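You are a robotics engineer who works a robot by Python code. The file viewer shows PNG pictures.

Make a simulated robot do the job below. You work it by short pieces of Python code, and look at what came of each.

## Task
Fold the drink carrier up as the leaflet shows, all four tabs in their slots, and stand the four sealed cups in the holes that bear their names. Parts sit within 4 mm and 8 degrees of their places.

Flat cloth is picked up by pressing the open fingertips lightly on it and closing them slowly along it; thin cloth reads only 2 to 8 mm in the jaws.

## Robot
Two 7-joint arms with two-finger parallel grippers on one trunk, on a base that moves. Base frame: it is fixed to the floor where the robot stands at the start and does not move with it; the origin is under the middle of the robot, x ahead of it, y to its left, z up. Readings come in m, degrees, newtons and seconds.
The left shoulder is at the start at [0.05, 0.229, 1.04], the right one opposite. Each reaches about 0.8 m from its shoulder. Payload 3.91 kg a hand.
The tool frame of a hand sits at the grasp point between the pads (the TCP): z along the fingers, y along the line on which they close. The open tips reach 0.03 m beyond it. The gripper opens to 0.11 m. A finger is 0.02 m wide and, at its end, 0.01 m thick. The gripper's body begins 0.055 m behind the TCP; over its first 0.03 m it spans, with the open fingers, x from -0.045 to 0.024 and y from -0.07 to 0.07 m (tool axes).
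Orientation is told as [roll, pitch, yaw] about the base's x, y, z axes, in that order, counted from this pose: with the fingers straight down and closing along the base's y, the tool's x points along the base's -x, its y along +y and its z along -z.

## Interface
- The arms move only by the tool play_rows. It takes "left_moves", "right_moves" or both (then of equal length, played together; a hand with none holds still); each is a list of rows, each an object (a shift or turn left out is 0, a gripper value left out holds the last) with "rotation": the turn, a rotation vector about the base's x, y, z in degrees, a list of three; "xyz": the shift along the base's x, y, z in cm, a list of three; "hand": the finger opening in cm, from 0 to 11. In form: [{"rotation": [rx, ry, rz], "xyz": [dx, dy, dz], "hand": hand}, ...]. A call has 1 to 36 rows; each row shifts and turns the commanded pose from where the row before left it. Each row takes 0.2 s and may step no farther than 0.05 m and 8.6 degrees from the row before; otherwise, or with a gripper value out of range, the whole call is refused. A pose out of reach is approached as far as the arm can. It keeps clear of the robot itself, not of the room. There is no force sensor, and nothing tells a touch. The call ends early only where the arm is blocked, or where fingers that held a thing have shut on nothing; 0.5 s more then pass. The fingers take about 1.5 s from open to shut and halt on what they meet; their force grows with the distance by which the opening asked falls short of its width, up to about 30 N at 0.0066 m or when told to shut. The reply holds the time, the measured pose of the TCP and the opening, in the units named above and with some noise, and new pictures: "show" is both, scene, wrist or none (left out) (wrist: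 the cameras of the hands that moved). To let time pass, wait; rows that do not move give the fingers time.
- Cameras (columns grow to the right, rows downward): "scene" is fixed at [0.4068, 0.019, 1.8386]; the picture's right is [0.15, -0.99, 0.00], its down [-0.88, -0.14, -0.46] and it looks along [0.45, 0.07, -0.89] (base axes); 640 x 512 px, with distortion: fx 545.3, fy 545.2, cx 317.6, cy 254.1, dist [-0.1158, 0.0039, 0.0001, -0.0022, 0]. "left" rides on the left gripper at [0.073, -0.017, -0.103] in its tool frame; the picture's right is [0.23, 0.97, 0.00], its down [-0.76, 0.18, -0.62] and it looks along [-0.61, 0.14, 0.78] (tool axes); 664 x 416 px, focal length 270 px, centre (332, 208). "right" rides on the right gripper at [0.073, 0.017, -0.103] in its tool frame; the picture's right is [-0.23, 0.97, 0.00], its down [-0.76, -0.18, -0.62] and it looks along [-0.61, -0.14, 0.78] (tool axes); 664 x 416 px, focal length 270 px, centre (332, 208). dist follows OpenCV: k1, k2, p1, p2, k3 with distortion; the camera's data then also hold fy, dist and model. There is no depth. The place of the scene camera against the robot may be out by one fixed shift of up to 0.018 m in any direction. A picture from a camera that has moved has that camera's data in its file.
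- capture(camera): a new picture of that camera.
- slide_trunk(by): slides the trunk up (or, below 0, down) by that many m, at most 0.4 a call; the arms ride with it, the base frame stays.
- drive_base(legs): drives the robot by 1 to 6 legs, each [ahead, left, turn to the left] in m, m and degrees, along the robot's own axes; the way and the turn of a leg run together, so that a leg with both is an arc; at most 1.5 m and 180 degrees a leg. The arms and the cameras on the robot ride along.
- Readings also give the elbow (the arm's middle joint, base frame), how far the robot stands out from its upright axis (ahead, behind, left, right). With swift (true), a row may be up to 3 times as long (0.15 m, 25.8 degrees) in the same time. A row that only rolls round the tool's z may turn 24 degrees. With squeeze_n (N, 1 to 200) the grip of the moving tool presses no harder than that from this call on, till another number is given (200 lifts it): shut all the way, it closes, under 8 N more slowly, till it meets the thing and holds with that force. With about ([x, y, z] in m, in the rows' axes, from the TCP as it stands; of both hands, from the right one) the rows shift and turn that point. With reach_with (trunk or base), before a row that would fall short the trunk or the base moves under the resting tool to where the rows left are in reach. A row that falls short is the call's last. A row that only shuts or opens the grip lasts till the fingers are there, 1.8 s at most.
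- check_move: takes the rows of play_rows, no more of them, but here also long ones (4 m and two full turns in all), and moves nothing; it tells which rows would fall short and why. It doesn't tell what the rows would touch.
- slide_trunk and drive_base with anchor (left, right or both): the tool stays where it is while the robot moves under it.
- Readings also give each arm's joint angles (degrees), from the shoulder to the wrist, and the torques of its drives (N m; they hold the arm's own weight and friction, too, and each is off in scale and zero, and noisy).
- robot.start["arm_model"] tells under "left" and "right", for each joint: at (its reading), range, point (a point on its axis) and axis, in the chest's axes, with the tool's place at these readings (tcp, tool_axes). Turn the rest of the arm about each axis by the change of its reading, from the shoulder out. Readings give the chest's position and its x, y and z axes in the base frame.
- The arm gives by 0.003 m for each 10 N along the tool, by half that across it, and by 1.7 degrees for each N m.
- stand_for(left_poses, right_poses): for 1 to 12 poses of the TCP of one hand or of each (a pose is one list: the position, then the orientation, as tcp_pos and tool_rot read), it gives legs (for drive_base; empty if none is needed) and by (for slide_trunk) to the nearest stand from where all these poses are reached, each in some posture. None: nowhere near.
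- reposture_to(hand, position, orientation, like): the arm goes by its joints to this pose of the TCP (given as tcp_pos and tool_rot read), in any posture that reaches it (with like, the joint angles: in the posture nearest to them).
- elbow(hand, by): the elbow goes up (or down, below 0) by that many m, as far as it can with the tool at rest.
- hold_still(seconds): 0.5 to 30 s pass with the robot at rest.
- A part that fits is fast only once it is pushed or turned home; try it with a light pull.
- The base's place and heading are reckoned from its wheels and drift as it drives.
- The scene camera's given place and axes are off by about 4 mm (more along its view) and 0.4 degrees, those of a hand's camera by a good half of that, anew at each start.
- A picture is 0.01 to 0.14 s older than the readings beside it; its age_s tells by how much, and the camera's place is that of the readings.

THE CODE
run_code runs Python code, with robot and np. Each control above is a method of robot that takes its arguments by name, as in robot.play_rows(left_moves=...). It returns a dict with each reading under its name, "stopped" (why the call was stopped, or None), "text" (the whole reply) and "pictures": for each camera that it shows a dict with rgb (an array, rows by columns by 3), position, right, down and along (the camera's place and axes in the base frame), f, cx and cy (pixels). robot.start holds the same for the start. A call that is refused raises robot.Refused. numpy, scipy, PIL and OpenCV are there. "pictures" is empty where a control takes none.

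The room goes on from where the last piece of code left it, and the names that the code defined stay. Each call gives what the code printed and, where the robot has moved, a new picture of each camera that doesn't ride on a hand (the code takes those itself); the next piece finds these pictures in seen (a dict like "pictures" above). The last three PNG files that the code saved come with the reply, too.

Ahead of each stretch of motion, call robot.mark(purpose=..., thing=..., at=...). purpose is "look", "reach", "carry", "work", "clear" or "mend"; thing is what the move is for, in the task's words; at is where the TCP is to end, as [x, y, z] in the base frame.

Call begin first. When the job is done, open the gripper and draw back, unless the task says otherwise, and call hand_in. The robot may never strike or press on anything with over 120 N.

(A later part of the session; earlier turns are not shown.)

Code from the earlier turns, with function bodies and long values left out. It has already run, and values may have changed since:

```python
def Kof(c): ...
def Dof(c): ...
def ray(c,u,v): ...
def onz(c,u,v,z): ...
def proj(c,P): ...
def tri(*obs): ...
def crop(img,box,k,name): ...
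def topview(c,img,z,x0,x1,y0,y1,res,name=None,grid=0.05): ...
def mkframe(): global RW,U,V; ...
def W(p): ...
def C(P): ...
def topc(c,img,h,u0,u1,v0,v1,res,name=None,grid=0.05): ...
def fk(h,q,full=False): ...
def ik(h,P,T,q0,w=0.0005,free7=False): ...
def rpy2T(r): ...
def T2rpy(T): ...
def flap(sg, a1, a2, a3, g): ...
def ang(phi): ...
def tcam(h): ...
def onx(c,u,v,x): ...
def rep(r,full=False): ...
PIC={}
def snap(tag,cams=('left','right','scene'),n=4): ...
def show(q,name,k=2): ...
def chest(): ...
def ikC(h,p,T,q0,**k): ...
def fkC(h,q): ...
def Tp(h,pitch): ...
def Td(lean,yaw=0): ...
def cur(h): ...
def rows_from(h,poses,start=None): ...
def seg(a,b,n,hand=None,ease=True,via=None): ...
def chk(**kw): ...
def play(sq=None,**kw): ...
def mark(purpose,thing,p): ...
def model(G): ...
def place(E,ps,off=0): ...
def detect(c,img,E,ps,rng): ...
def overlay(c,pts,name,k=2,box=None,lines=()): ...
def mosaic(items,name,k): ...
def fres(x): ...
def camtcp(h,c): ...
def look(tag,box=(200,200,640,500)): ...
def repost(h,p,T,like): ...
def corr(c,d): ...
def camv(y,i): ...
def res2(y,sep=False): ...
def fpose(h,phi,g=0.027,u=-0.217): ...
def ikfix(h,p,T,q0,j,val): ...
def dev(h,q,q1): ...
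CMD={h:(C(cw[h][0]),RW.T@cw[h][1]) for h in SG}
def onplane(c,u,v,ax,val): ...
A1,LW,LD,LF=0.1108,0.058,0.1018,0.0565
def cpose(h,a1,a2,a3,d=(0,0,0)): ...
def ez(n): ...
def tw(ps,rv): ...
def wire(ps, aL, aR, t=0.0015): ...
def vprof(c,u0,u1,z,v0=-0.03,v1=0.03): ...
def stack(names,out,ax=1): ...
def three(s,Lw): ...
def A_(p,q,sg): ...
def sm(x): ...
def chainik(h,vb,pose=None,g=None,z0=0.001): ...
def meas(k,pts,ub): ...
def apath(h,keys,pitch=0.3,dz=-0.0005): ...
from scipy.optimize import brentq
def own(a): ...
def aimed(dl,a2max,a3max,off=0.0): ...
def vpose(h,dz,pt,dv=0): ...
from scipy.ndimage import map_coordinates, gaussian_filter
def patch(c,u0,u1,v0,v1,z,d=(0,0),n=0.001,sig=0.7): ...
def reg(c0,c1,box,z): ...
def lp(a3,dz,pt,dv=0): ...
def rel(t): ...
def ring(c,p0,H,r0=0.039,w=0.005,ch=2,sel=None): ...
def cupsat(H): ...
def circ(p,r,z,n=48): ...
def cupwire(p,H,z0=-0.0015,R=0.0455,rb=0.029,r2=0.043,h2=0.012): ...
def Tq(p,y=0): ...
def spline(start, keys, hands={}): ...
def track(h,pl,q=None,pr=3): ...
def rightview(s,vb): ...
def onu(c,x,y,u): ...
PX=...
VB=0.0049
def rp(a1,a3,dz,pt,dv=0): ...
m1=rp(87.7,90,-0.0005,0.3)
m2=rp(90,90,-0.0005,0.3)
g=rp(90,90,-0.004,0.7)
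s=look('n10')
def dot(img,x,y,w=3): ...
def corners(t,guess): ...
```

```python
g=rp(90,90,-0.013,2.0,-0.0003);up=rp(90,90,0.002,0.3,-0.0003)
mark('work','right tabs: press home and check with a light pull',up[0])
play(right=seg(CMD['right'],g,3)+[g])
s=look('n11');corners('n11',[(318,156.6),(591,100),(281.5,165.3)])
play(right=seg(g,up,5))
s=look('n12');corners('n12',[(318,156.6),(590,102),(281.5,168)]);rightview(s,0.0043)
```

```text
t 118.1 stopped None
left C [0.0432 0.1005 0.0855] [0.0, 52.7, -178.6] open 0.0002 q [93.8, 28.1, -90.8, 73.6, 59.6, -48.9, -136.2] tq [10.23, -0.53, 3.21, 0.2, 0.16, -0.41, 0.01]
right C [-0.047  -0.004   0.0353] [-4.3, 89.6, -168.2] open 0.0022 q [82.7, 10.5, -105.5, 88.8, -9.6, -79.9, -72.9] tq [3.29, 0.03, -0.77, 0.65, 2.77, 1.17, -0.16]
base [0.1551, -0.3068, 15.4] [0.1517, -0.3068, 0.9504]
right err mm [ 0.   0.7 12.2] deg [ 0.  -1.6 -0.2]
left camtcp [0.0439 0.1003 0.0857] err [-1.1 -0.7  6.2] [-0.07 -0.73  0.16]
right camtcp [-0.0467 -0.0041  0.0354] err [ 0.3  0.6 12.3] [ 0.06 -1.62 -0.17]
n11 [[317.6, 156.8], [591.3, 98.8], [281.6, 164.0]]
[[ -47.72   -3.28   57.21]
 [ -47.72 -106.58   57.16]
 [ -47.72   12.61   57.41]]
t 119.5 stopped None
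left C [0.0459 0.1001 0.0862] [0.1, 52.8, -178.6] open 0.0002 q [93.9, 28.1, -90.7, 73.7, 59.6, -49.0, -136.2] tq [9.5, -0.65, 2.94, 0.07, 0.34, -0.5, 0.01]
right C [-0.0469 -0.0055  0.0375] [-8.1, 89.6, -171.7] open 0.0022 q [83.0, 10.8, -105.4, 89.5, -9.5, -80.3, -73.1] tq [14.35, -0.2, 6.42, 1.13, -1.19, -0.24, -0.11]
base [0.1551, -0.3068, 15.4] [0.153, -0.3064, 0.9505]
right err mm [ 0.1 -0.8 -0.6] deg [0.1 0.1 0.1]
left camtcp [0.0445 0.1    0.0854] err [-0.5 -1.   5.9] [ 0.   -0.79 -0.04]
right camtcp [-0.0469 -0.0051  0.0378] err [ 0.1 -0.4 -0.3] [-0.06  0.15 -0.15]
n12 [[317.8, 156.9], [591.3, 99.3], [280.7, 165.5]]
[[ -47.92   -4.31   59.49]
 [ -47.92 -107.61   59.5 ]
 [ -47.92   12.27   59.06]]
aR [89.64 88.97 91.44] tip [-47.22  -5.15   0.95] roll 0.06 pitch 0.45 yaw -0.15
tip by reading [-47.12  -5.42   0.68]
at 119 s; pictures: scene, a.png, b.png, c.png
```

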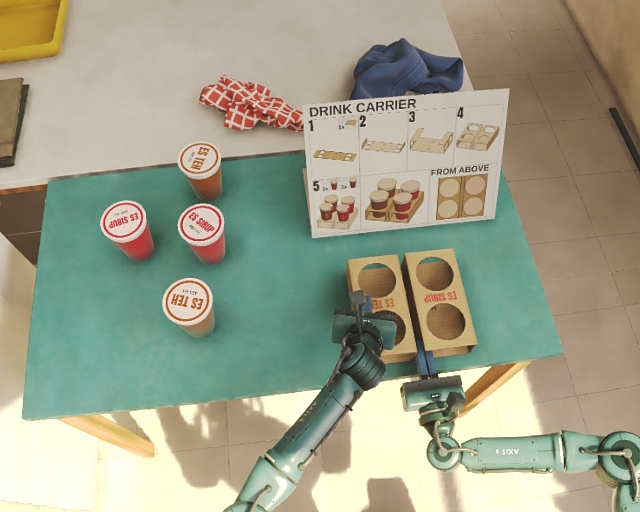

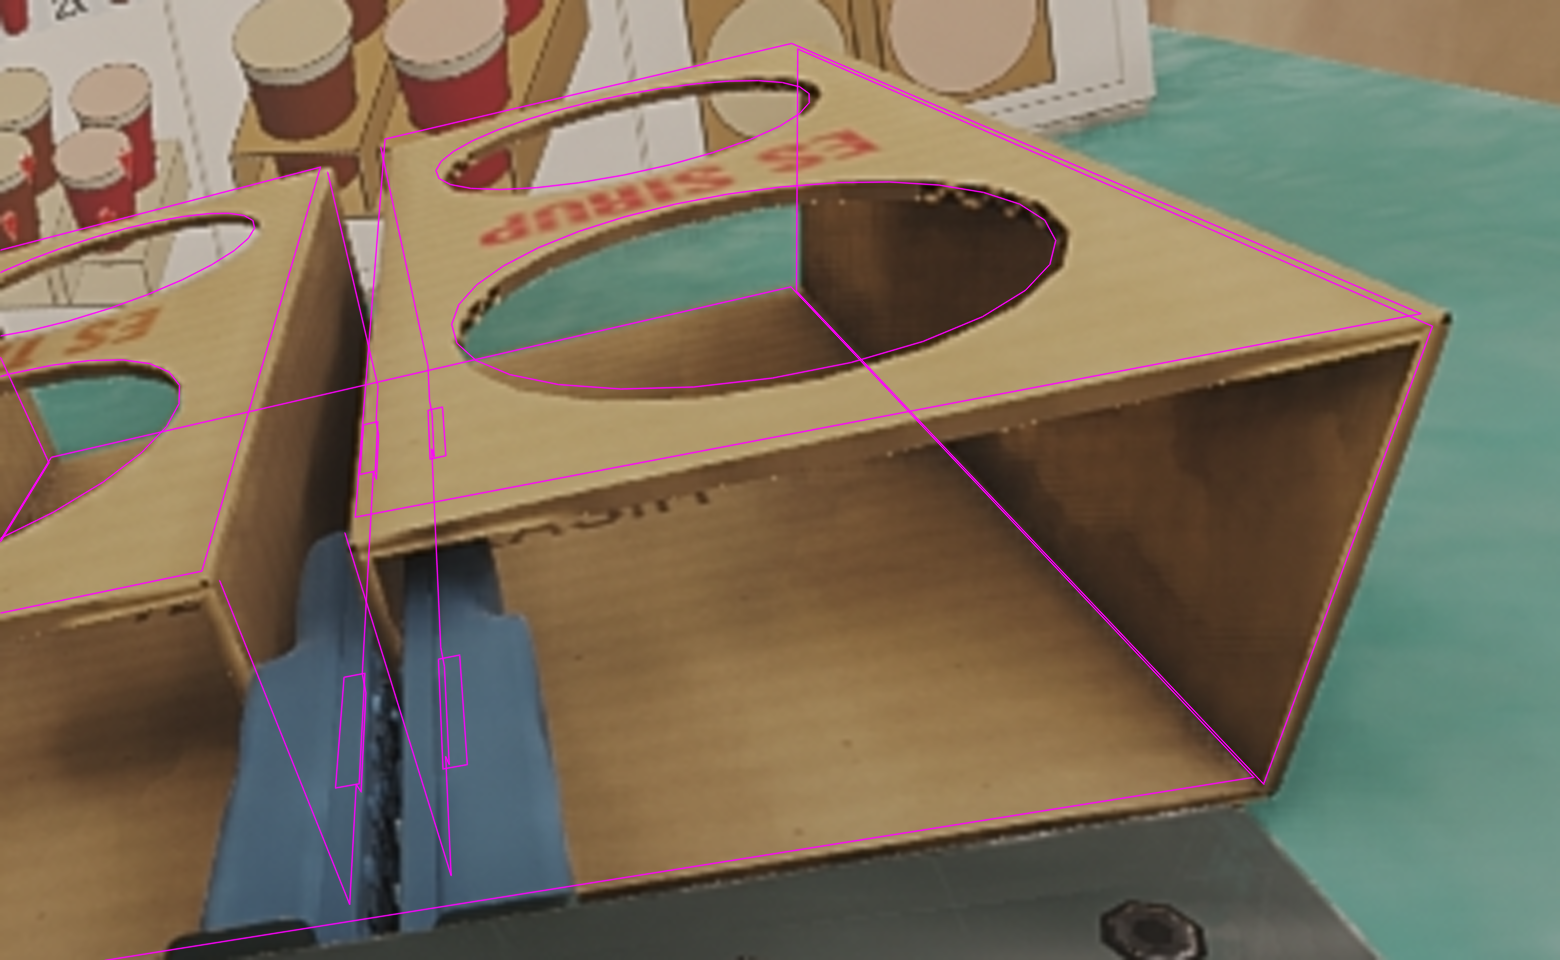

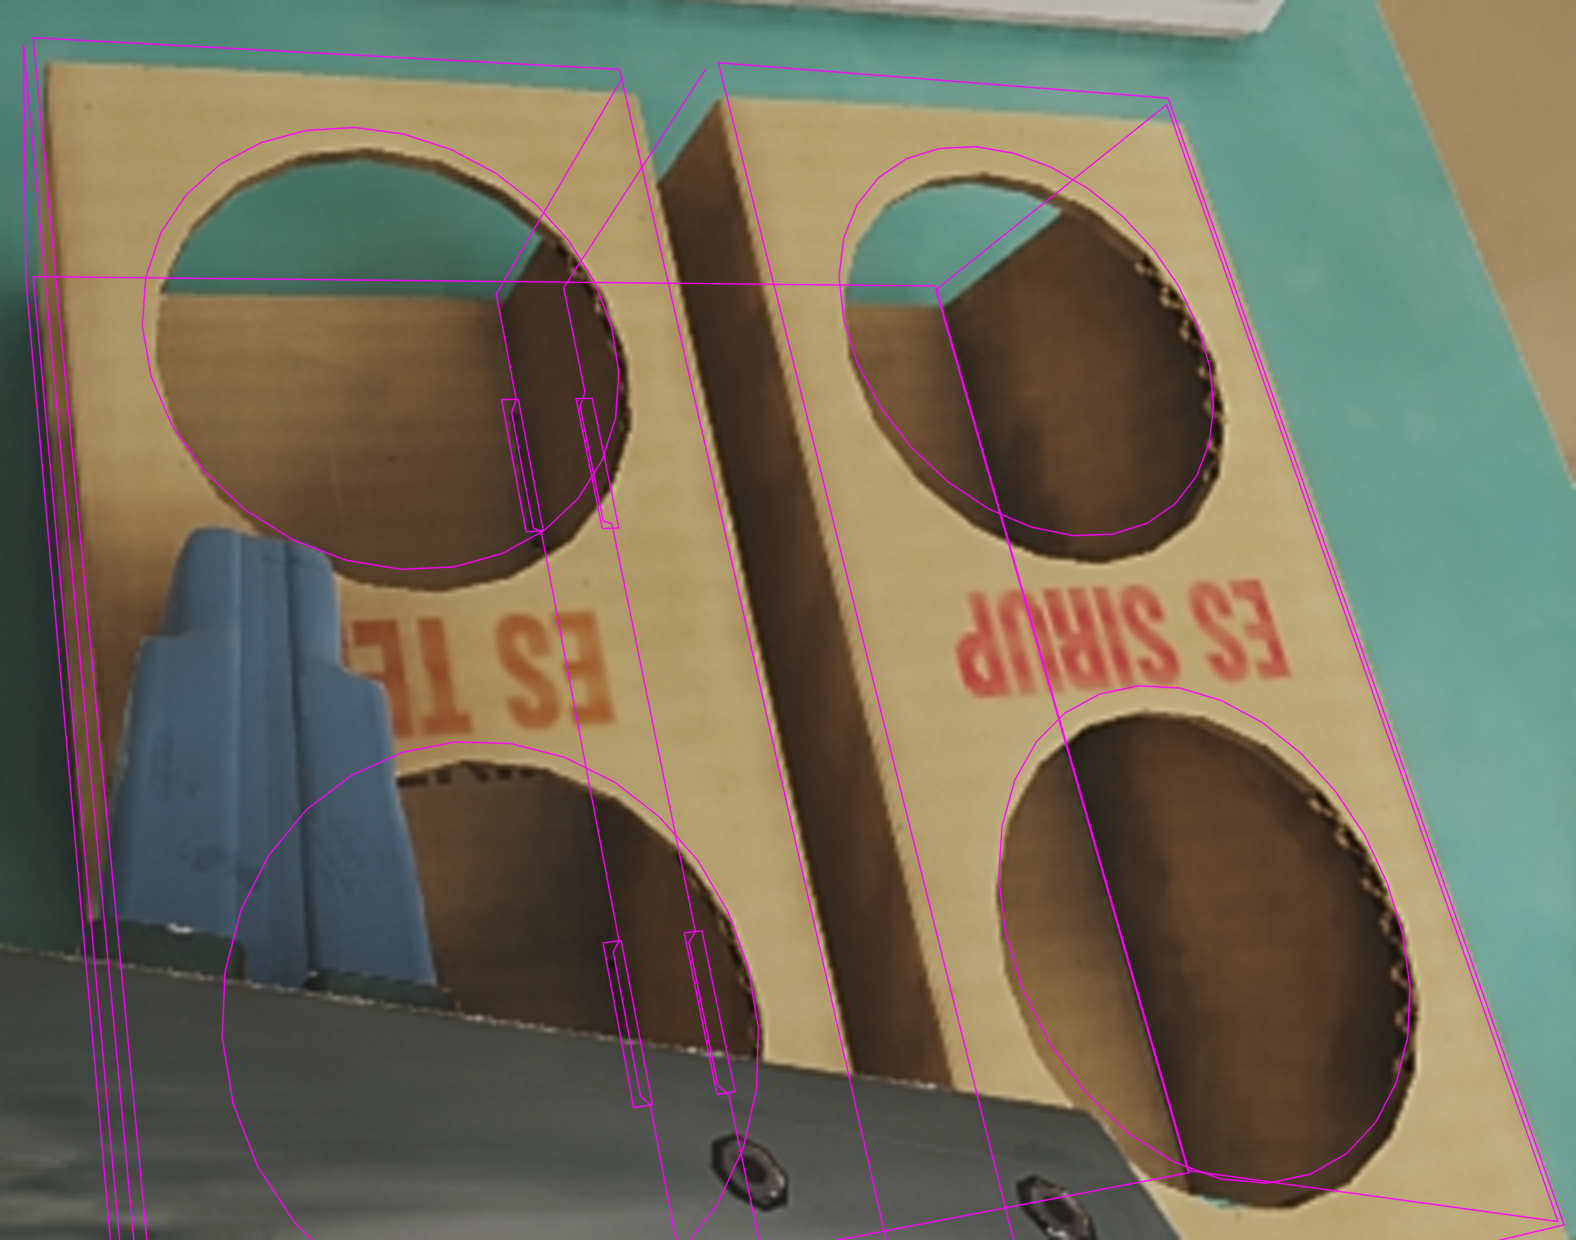

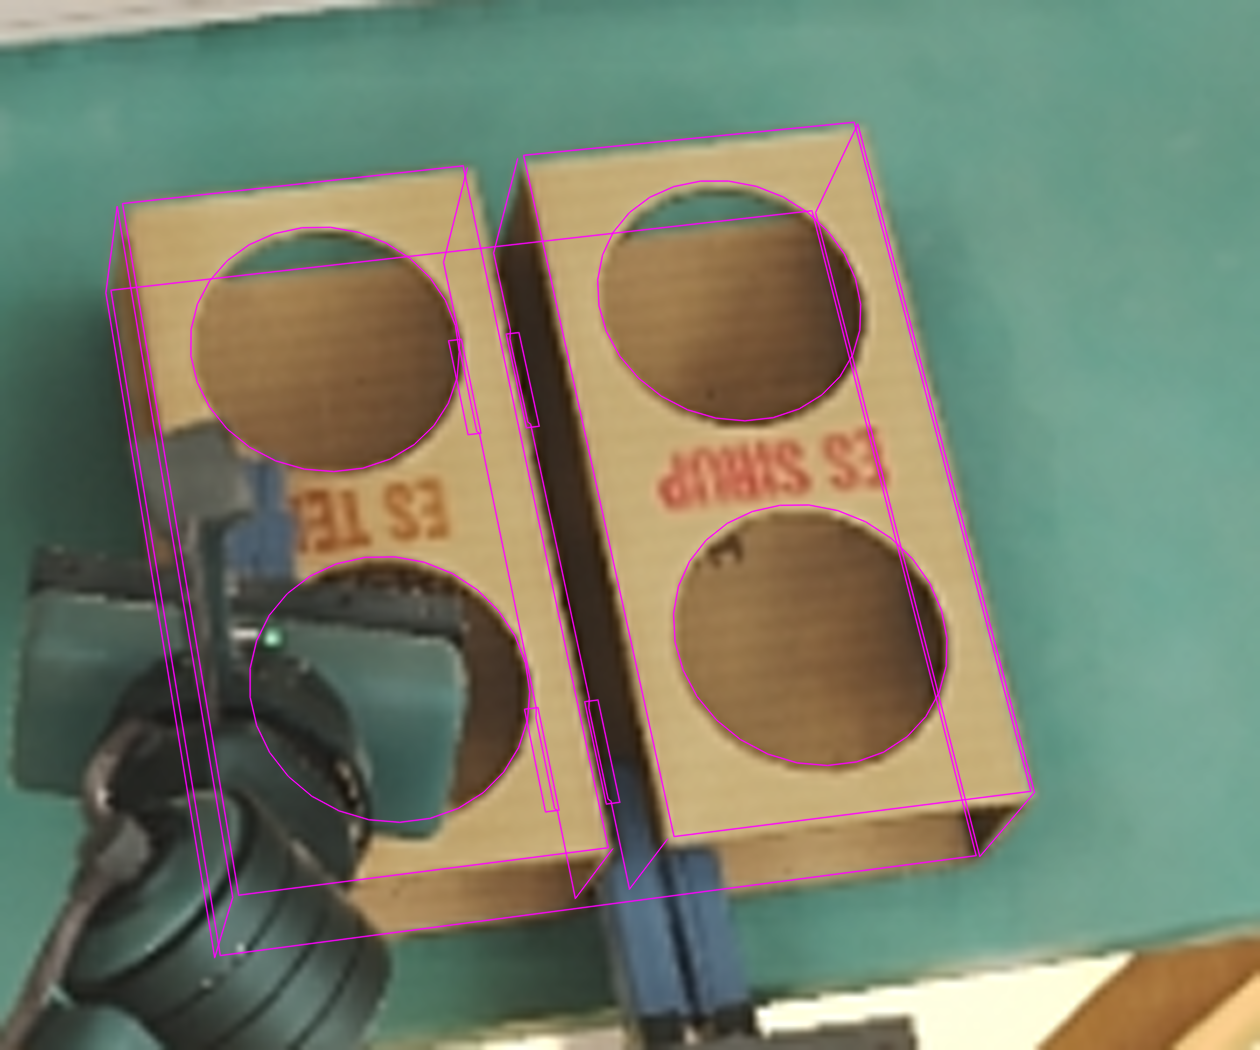

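```python
c=PIC['n12']['rightc'];p,T=camtcp('right',PIC['n12']['right'])
crop(c['rgb']*1.5,(265,140,375,265),10,'a.png')
for x,y in[(258,665),(297,650),(305,560),(335,533),(500,612),(526,618),(205,925),(368,925),(402,920),(572,890)]:
    o,d=ray(c,230+x/4-.5,20+y/4-.5);o=T.T@(C(o)-p);d=T.T@RW.T@d;print((x,y),((o+d*(0.01-o[0])/d[0])*1000).round(1))
for x,y in[(210,600),(245,665),(255,660)]:
    print((onu(c,230+x/4-.5,20+y/4-.5,-0.047)*1000).round(1))
```

```text
(258, 665) [ 10.  -15.1  -1.1]
(297, 650) [ 10.  -10.6   0.4]
(305, 560) [ 10.  -11.4  21.9]
(335, 533) [10.  -7.7 27.8]
(500, 612) [10.  12.9  0. ]
(526, 618) [10.  15.6 -2.2]
(205, 925) [ 10.  -15.2 -40.5]
(368, 925) [ 10.   -0.8 -43.4]
(402, 920) [ 10.    2.1 -43.5]
(572, 890) [ 10.   15.9 -43.1]
[-47.   12.7  56.6]
[-47.   11.7  47.5]
[-47.   10.4  47.9]
at 119 s; pictures: a.png
```

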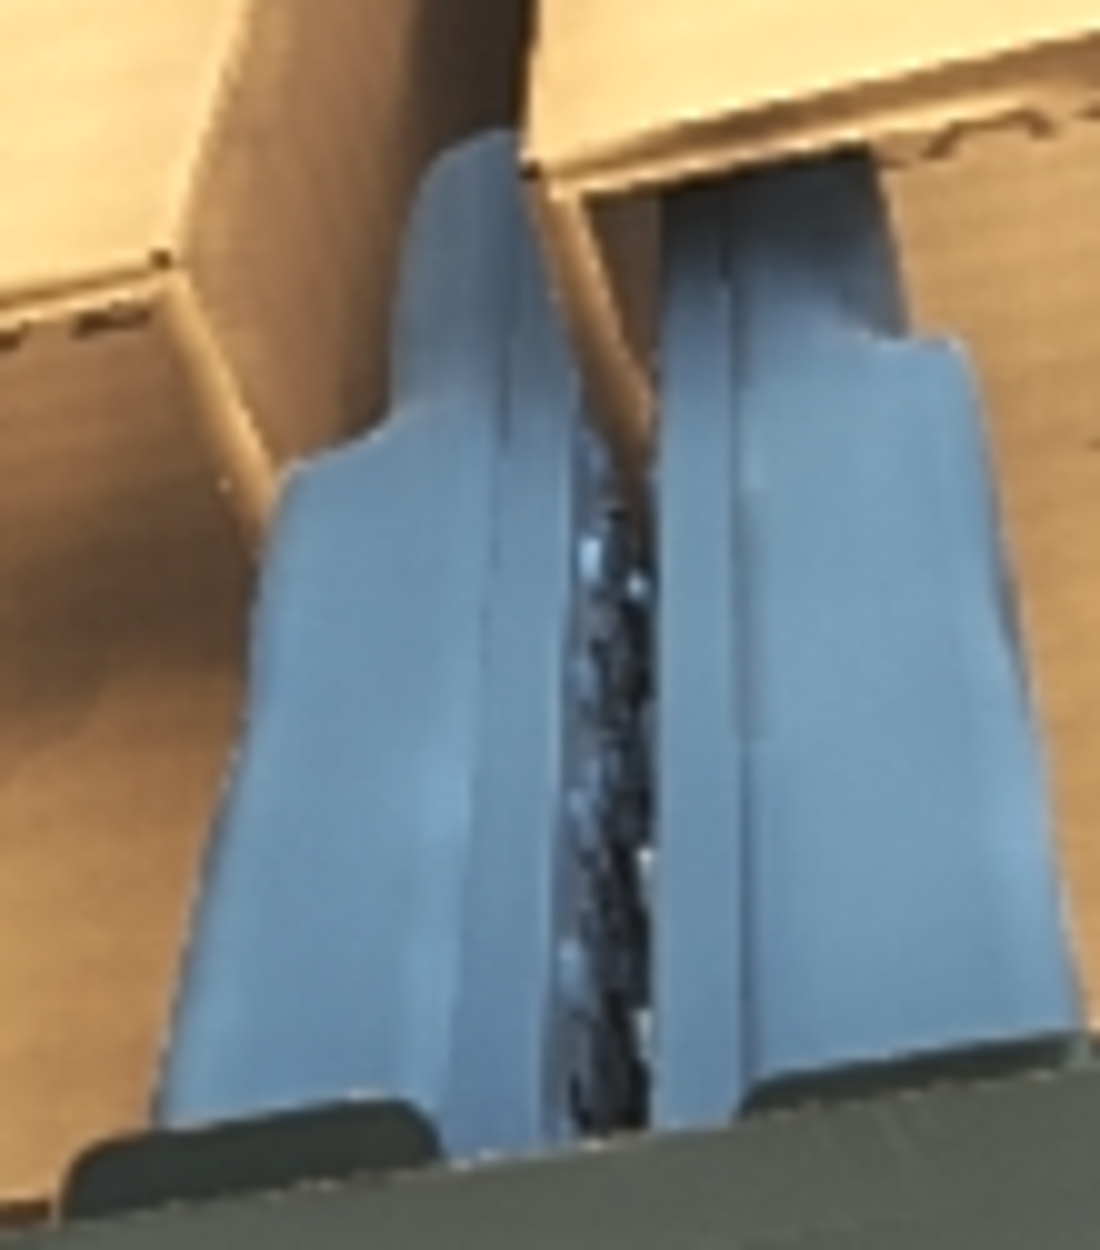

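```python
g=rp(90,90,-0.005,0.9,-0.0003);g2=rp(90,90,-0.003,0.5,-0.0005);g2=(g2[0]+[-0.0012,0,0],g2[1],None)
mark('work','right tabs: seat flush',g2[0])
play(right=seg(CMD['right'],g,3)+[g2])
mark('clear','right flap of the drink carrier',g2[0])
play(right=[(g2[0],g2[1],0.8)])
s=look('n13');corners('n13',[(318,155),(591,98),(281.5,163)]);rightview(s,0.0043)
```

```text
t 120.5 stopped None
left C [0.0457 0.1    0.0861] [0.1, 52.8, -178.6] open 0.0002 q [93.9, 28.1, -90.7, 73.7, 59.6, -48.9, -136.2] tq [9.99, 0.21, 2.41, 0.28, 0.34, -0.66, 0.01]
right C [-0.0458 -0.0037  0.0366] [-13.6, 89.7, -177.3] open 0.0022 q [82.8, 10.8, -105.4, 89.4, -9.7, -80.2, -73.1] tq [11.67, -0.07, 4.29, 1.53, -0.11, -0.03, -0.2]
base [0.1551, -0.3068, 15.5] [0.1528, -0.3065, 0.9506]
right err mm [2.4 1.2 3.5] deg [ 0.1 -0.2 -0. ]
t 121.3 stopped None
left C [0.0457 0.1005 0.0861] [0.0, 52.8, -178.6] open 0.0002 q [93.9, 28.1, -90.7, 73.7, 59.5, -49.0, -136.2] tq [10.18, -0.75, 2.95, 0.2, 0.37, -0.39, 0.02]
right C [-0.049  -0.005   0.0361] [-51.0, 89.6, 145.0] open 0.0078 q [82.6, 10.7, -105.3, 89.4, -9.9, -80.6, -72.9] tq [11.04, -1.27, 4.39, 1.42, -0.38, 0.54, -0.1]
base [0.1551, -0.3069, 15.4] [0.1527, -0.3067, 0.9506]
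right err mm [-0.8 -0.1  3. ] deg [ 0.3 -0.2 -0.3]
left camtcp [0.0444 0.1002 0.0852] err [-0.6 -0.8  5.7] [ 0.06 -0.79  0.01]
right camtcp [-0.0469 -0.0052  0.036 ] err [ 1.3 -0.3  2.9] [ 0.23 -0.33 -0.33]
n13 [[319.6, 156.9], [589.4, 99.0], [278.6, 162.5]]
[[ -46.76   -5.01   56.99]
 [ -46.76 -108.31   56.78]
 [ -46.76   12.89   58.45]]
aR [89.45 90.13 90.18] tip [-46.98  -5.02  -0.76] roll -0.23 pitch 0.17 yaw -0.33
tip by reading [-49.2   -4.83  -0.72]
at 121 s; pictures: scene, a.png, b.png, c.png
```

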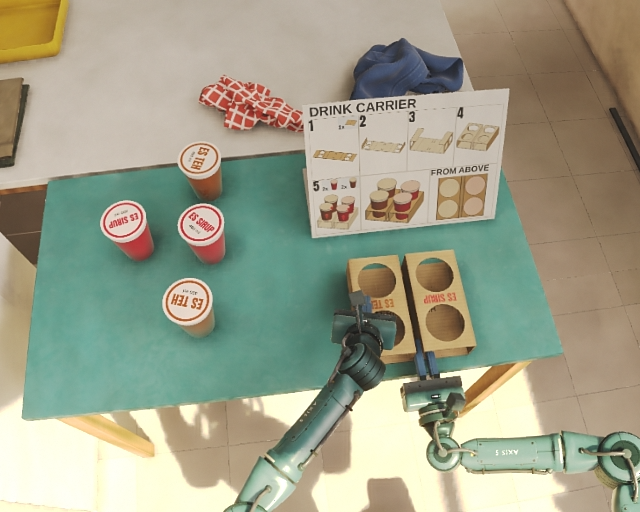

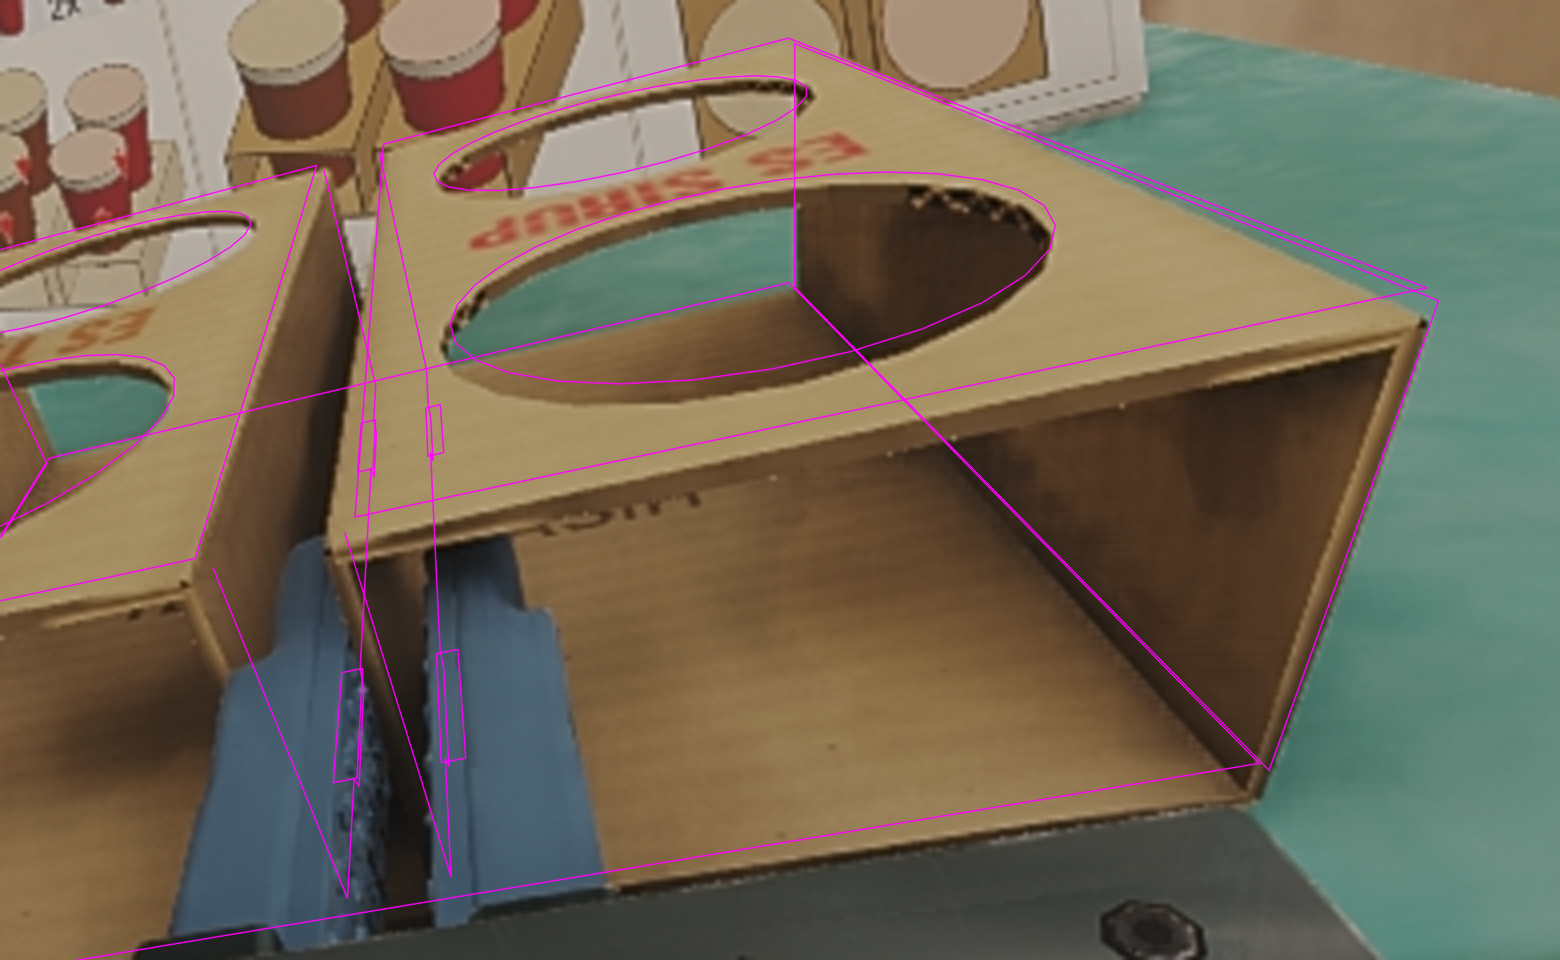

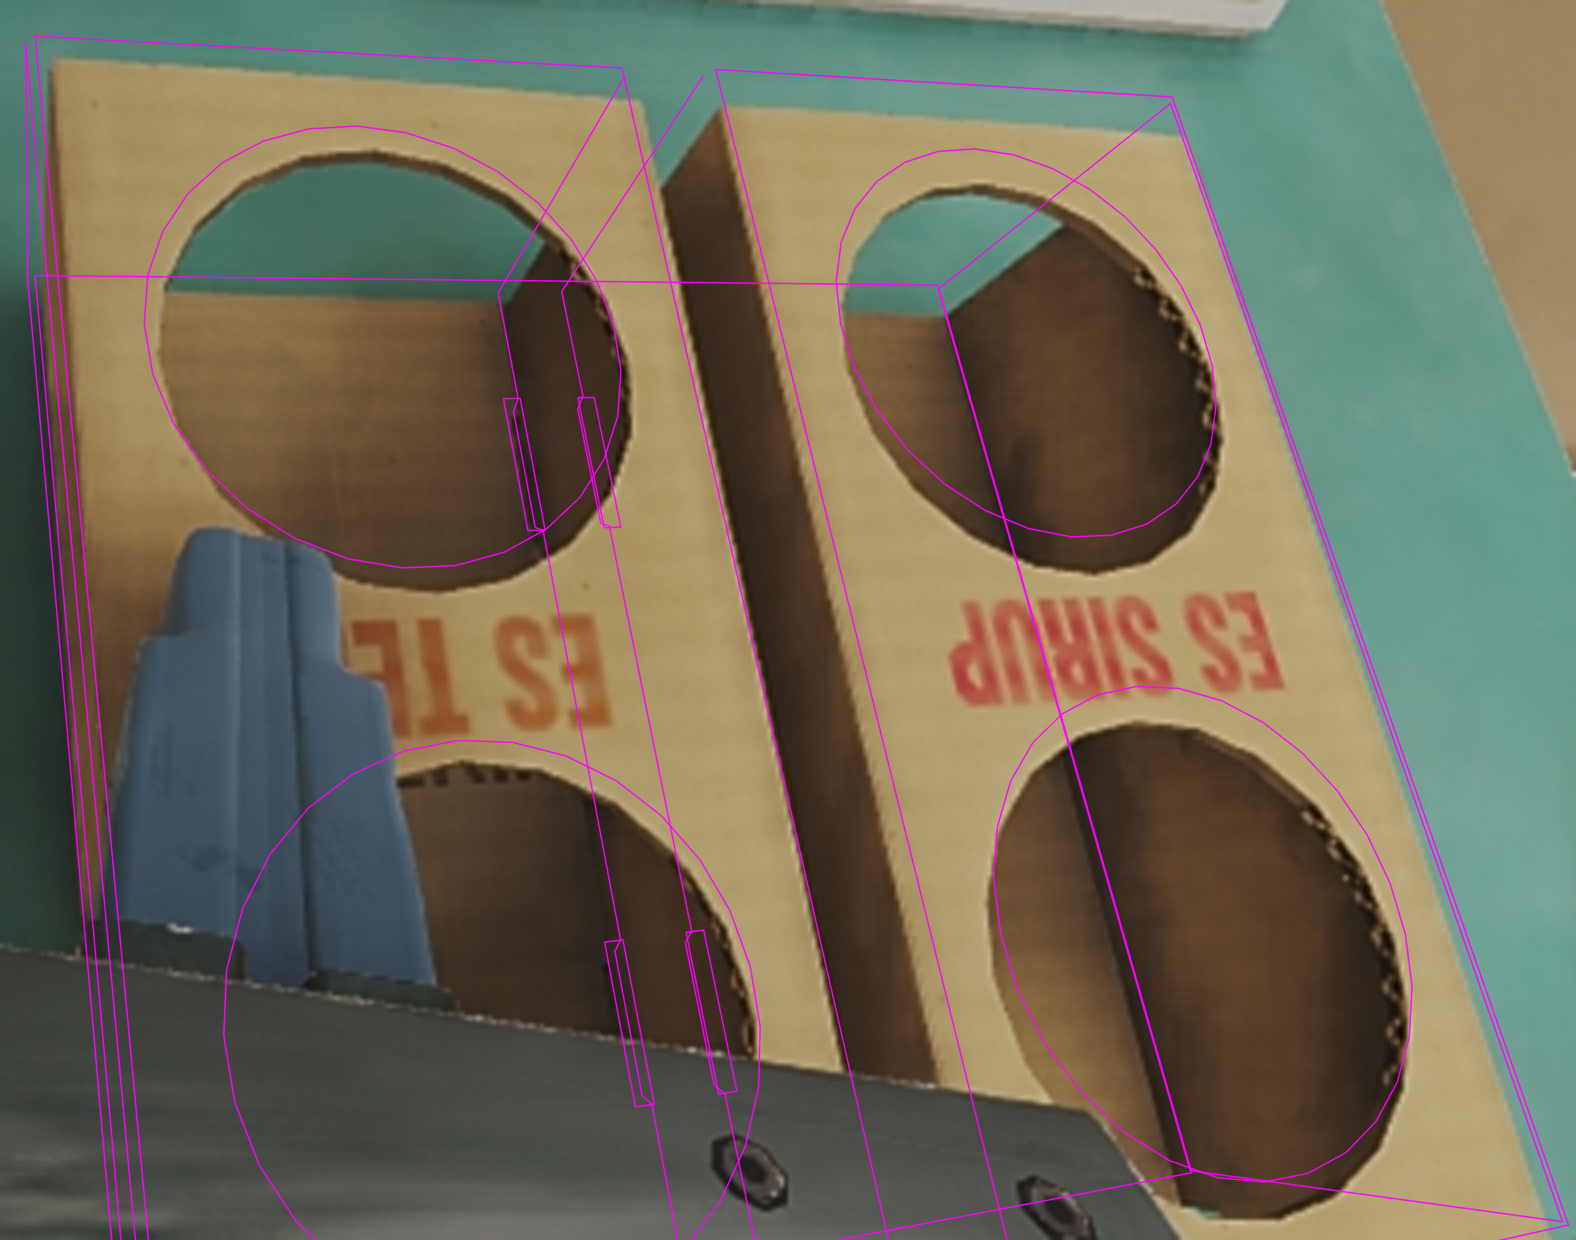

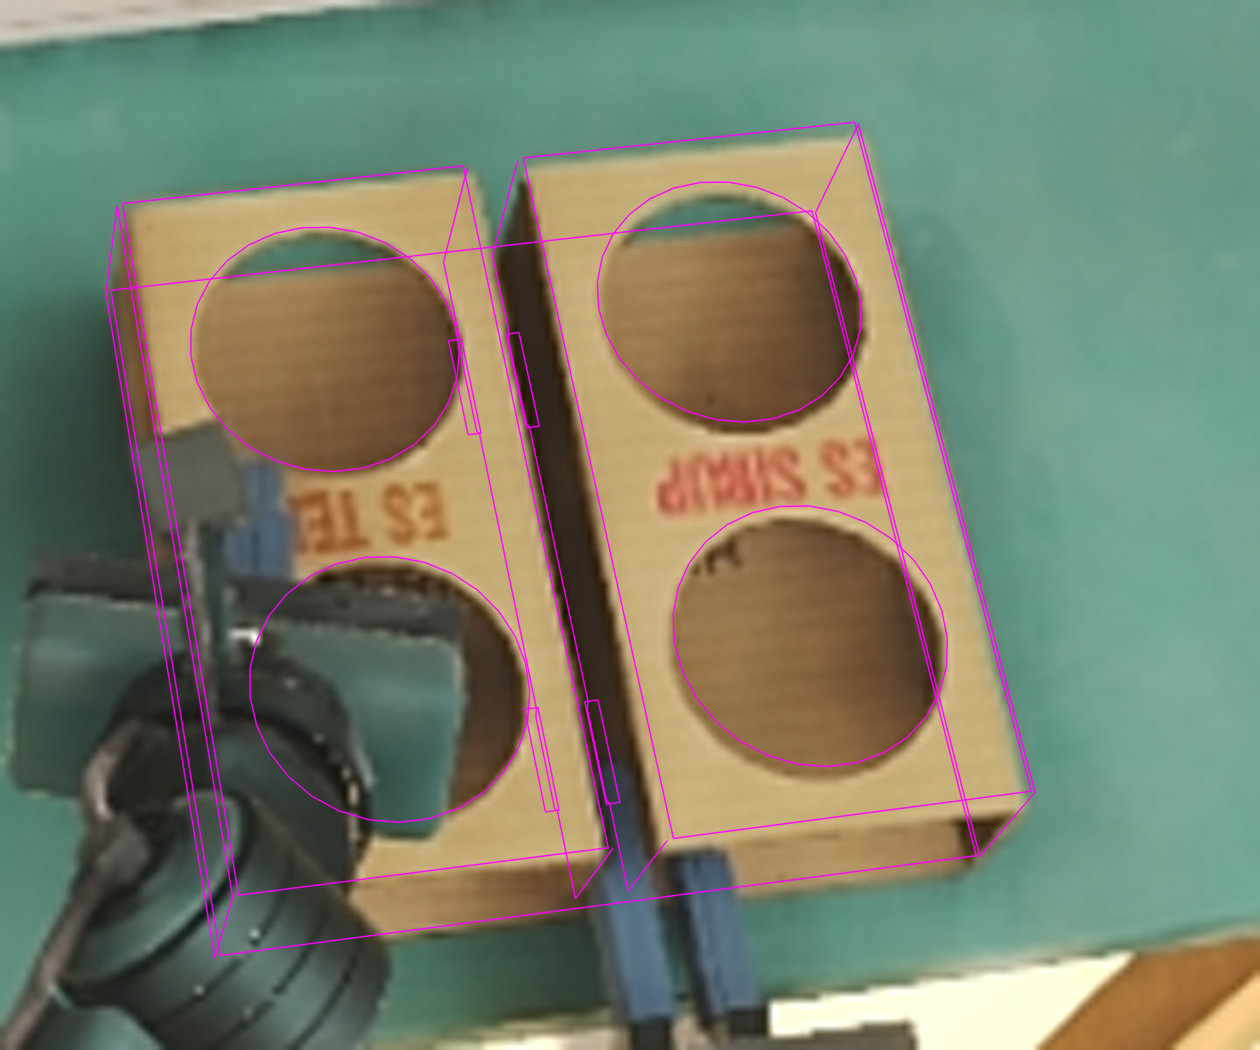

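```python
p0,T0=CMD['right']
a=(p0+[-0.005,0.0,-0.005],T0);b=(p0+[-0.018,-0.0005,-0.006],T0)
mark('clear','right flap of the drink carrier',b[0])
play(right=seg(CMD['right'],a,3,ease=False)+seg(a,b,3))
s=look('n14');rightview(s,0.0043)
print(reg(PIC['n13']['scenec'],s['scenec'],(0.045,0.071,0.025,0.07),0.0595),reg(PIC['n13']['scenec'],s['scenec'],(0.043,0.068,-0.09,-0.02),0.0595))
```

```text
t 123.5 stopped None
left C [0.0458 0.1001 0.0861] [0.1, 52.8, -178.6] open 0.0002 q [93.9, 28.1, -90.7, 73.7, 59.5, -49.0, -136.2] tq [9.78, -0.48, 2.7, 0.07, 0.33, -0.48, -0.04]
right C [-0.0662 -0.005   0.028 ] [-16.9, 89.7, 179.3] open 0.0084 q [81.6, 11.4, -106.1, 92.9, -11.1, -83.6, -72.8] tq [12.91, -0.09, 5.67, -0.05, -0.94, -0.23, -0.03]
base [0.1551, -0.3068, 15.4] [0.1529, -0.3065, 0.9506]
right err mm [-0.   0.4  0.9] deg [ 0.1 -0.2 -0.1]
left camtcp [0.0444 0.0999 0.0853] err [-0.6 -1.1  5.8] [ 0.01 -0.79 -0.04]
right camtcp [-0.0649 -0.0054  0.0271] err [ 1.3 -0.   0. ] [ 0.06 -0.12 -0.1 ]
aR [89.61 95.01 85.33] tip [-65.18  -5.37  -9.69] roll -0.06 pitch 0.38 yaw -0.1
tip by reading [-66.4   -4.95  -8.82]
[-0.6682 -0.494 ] [-1.3043 -0.5435]
at 123 s; pictures: scene, a.png, b.png, c.png
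```

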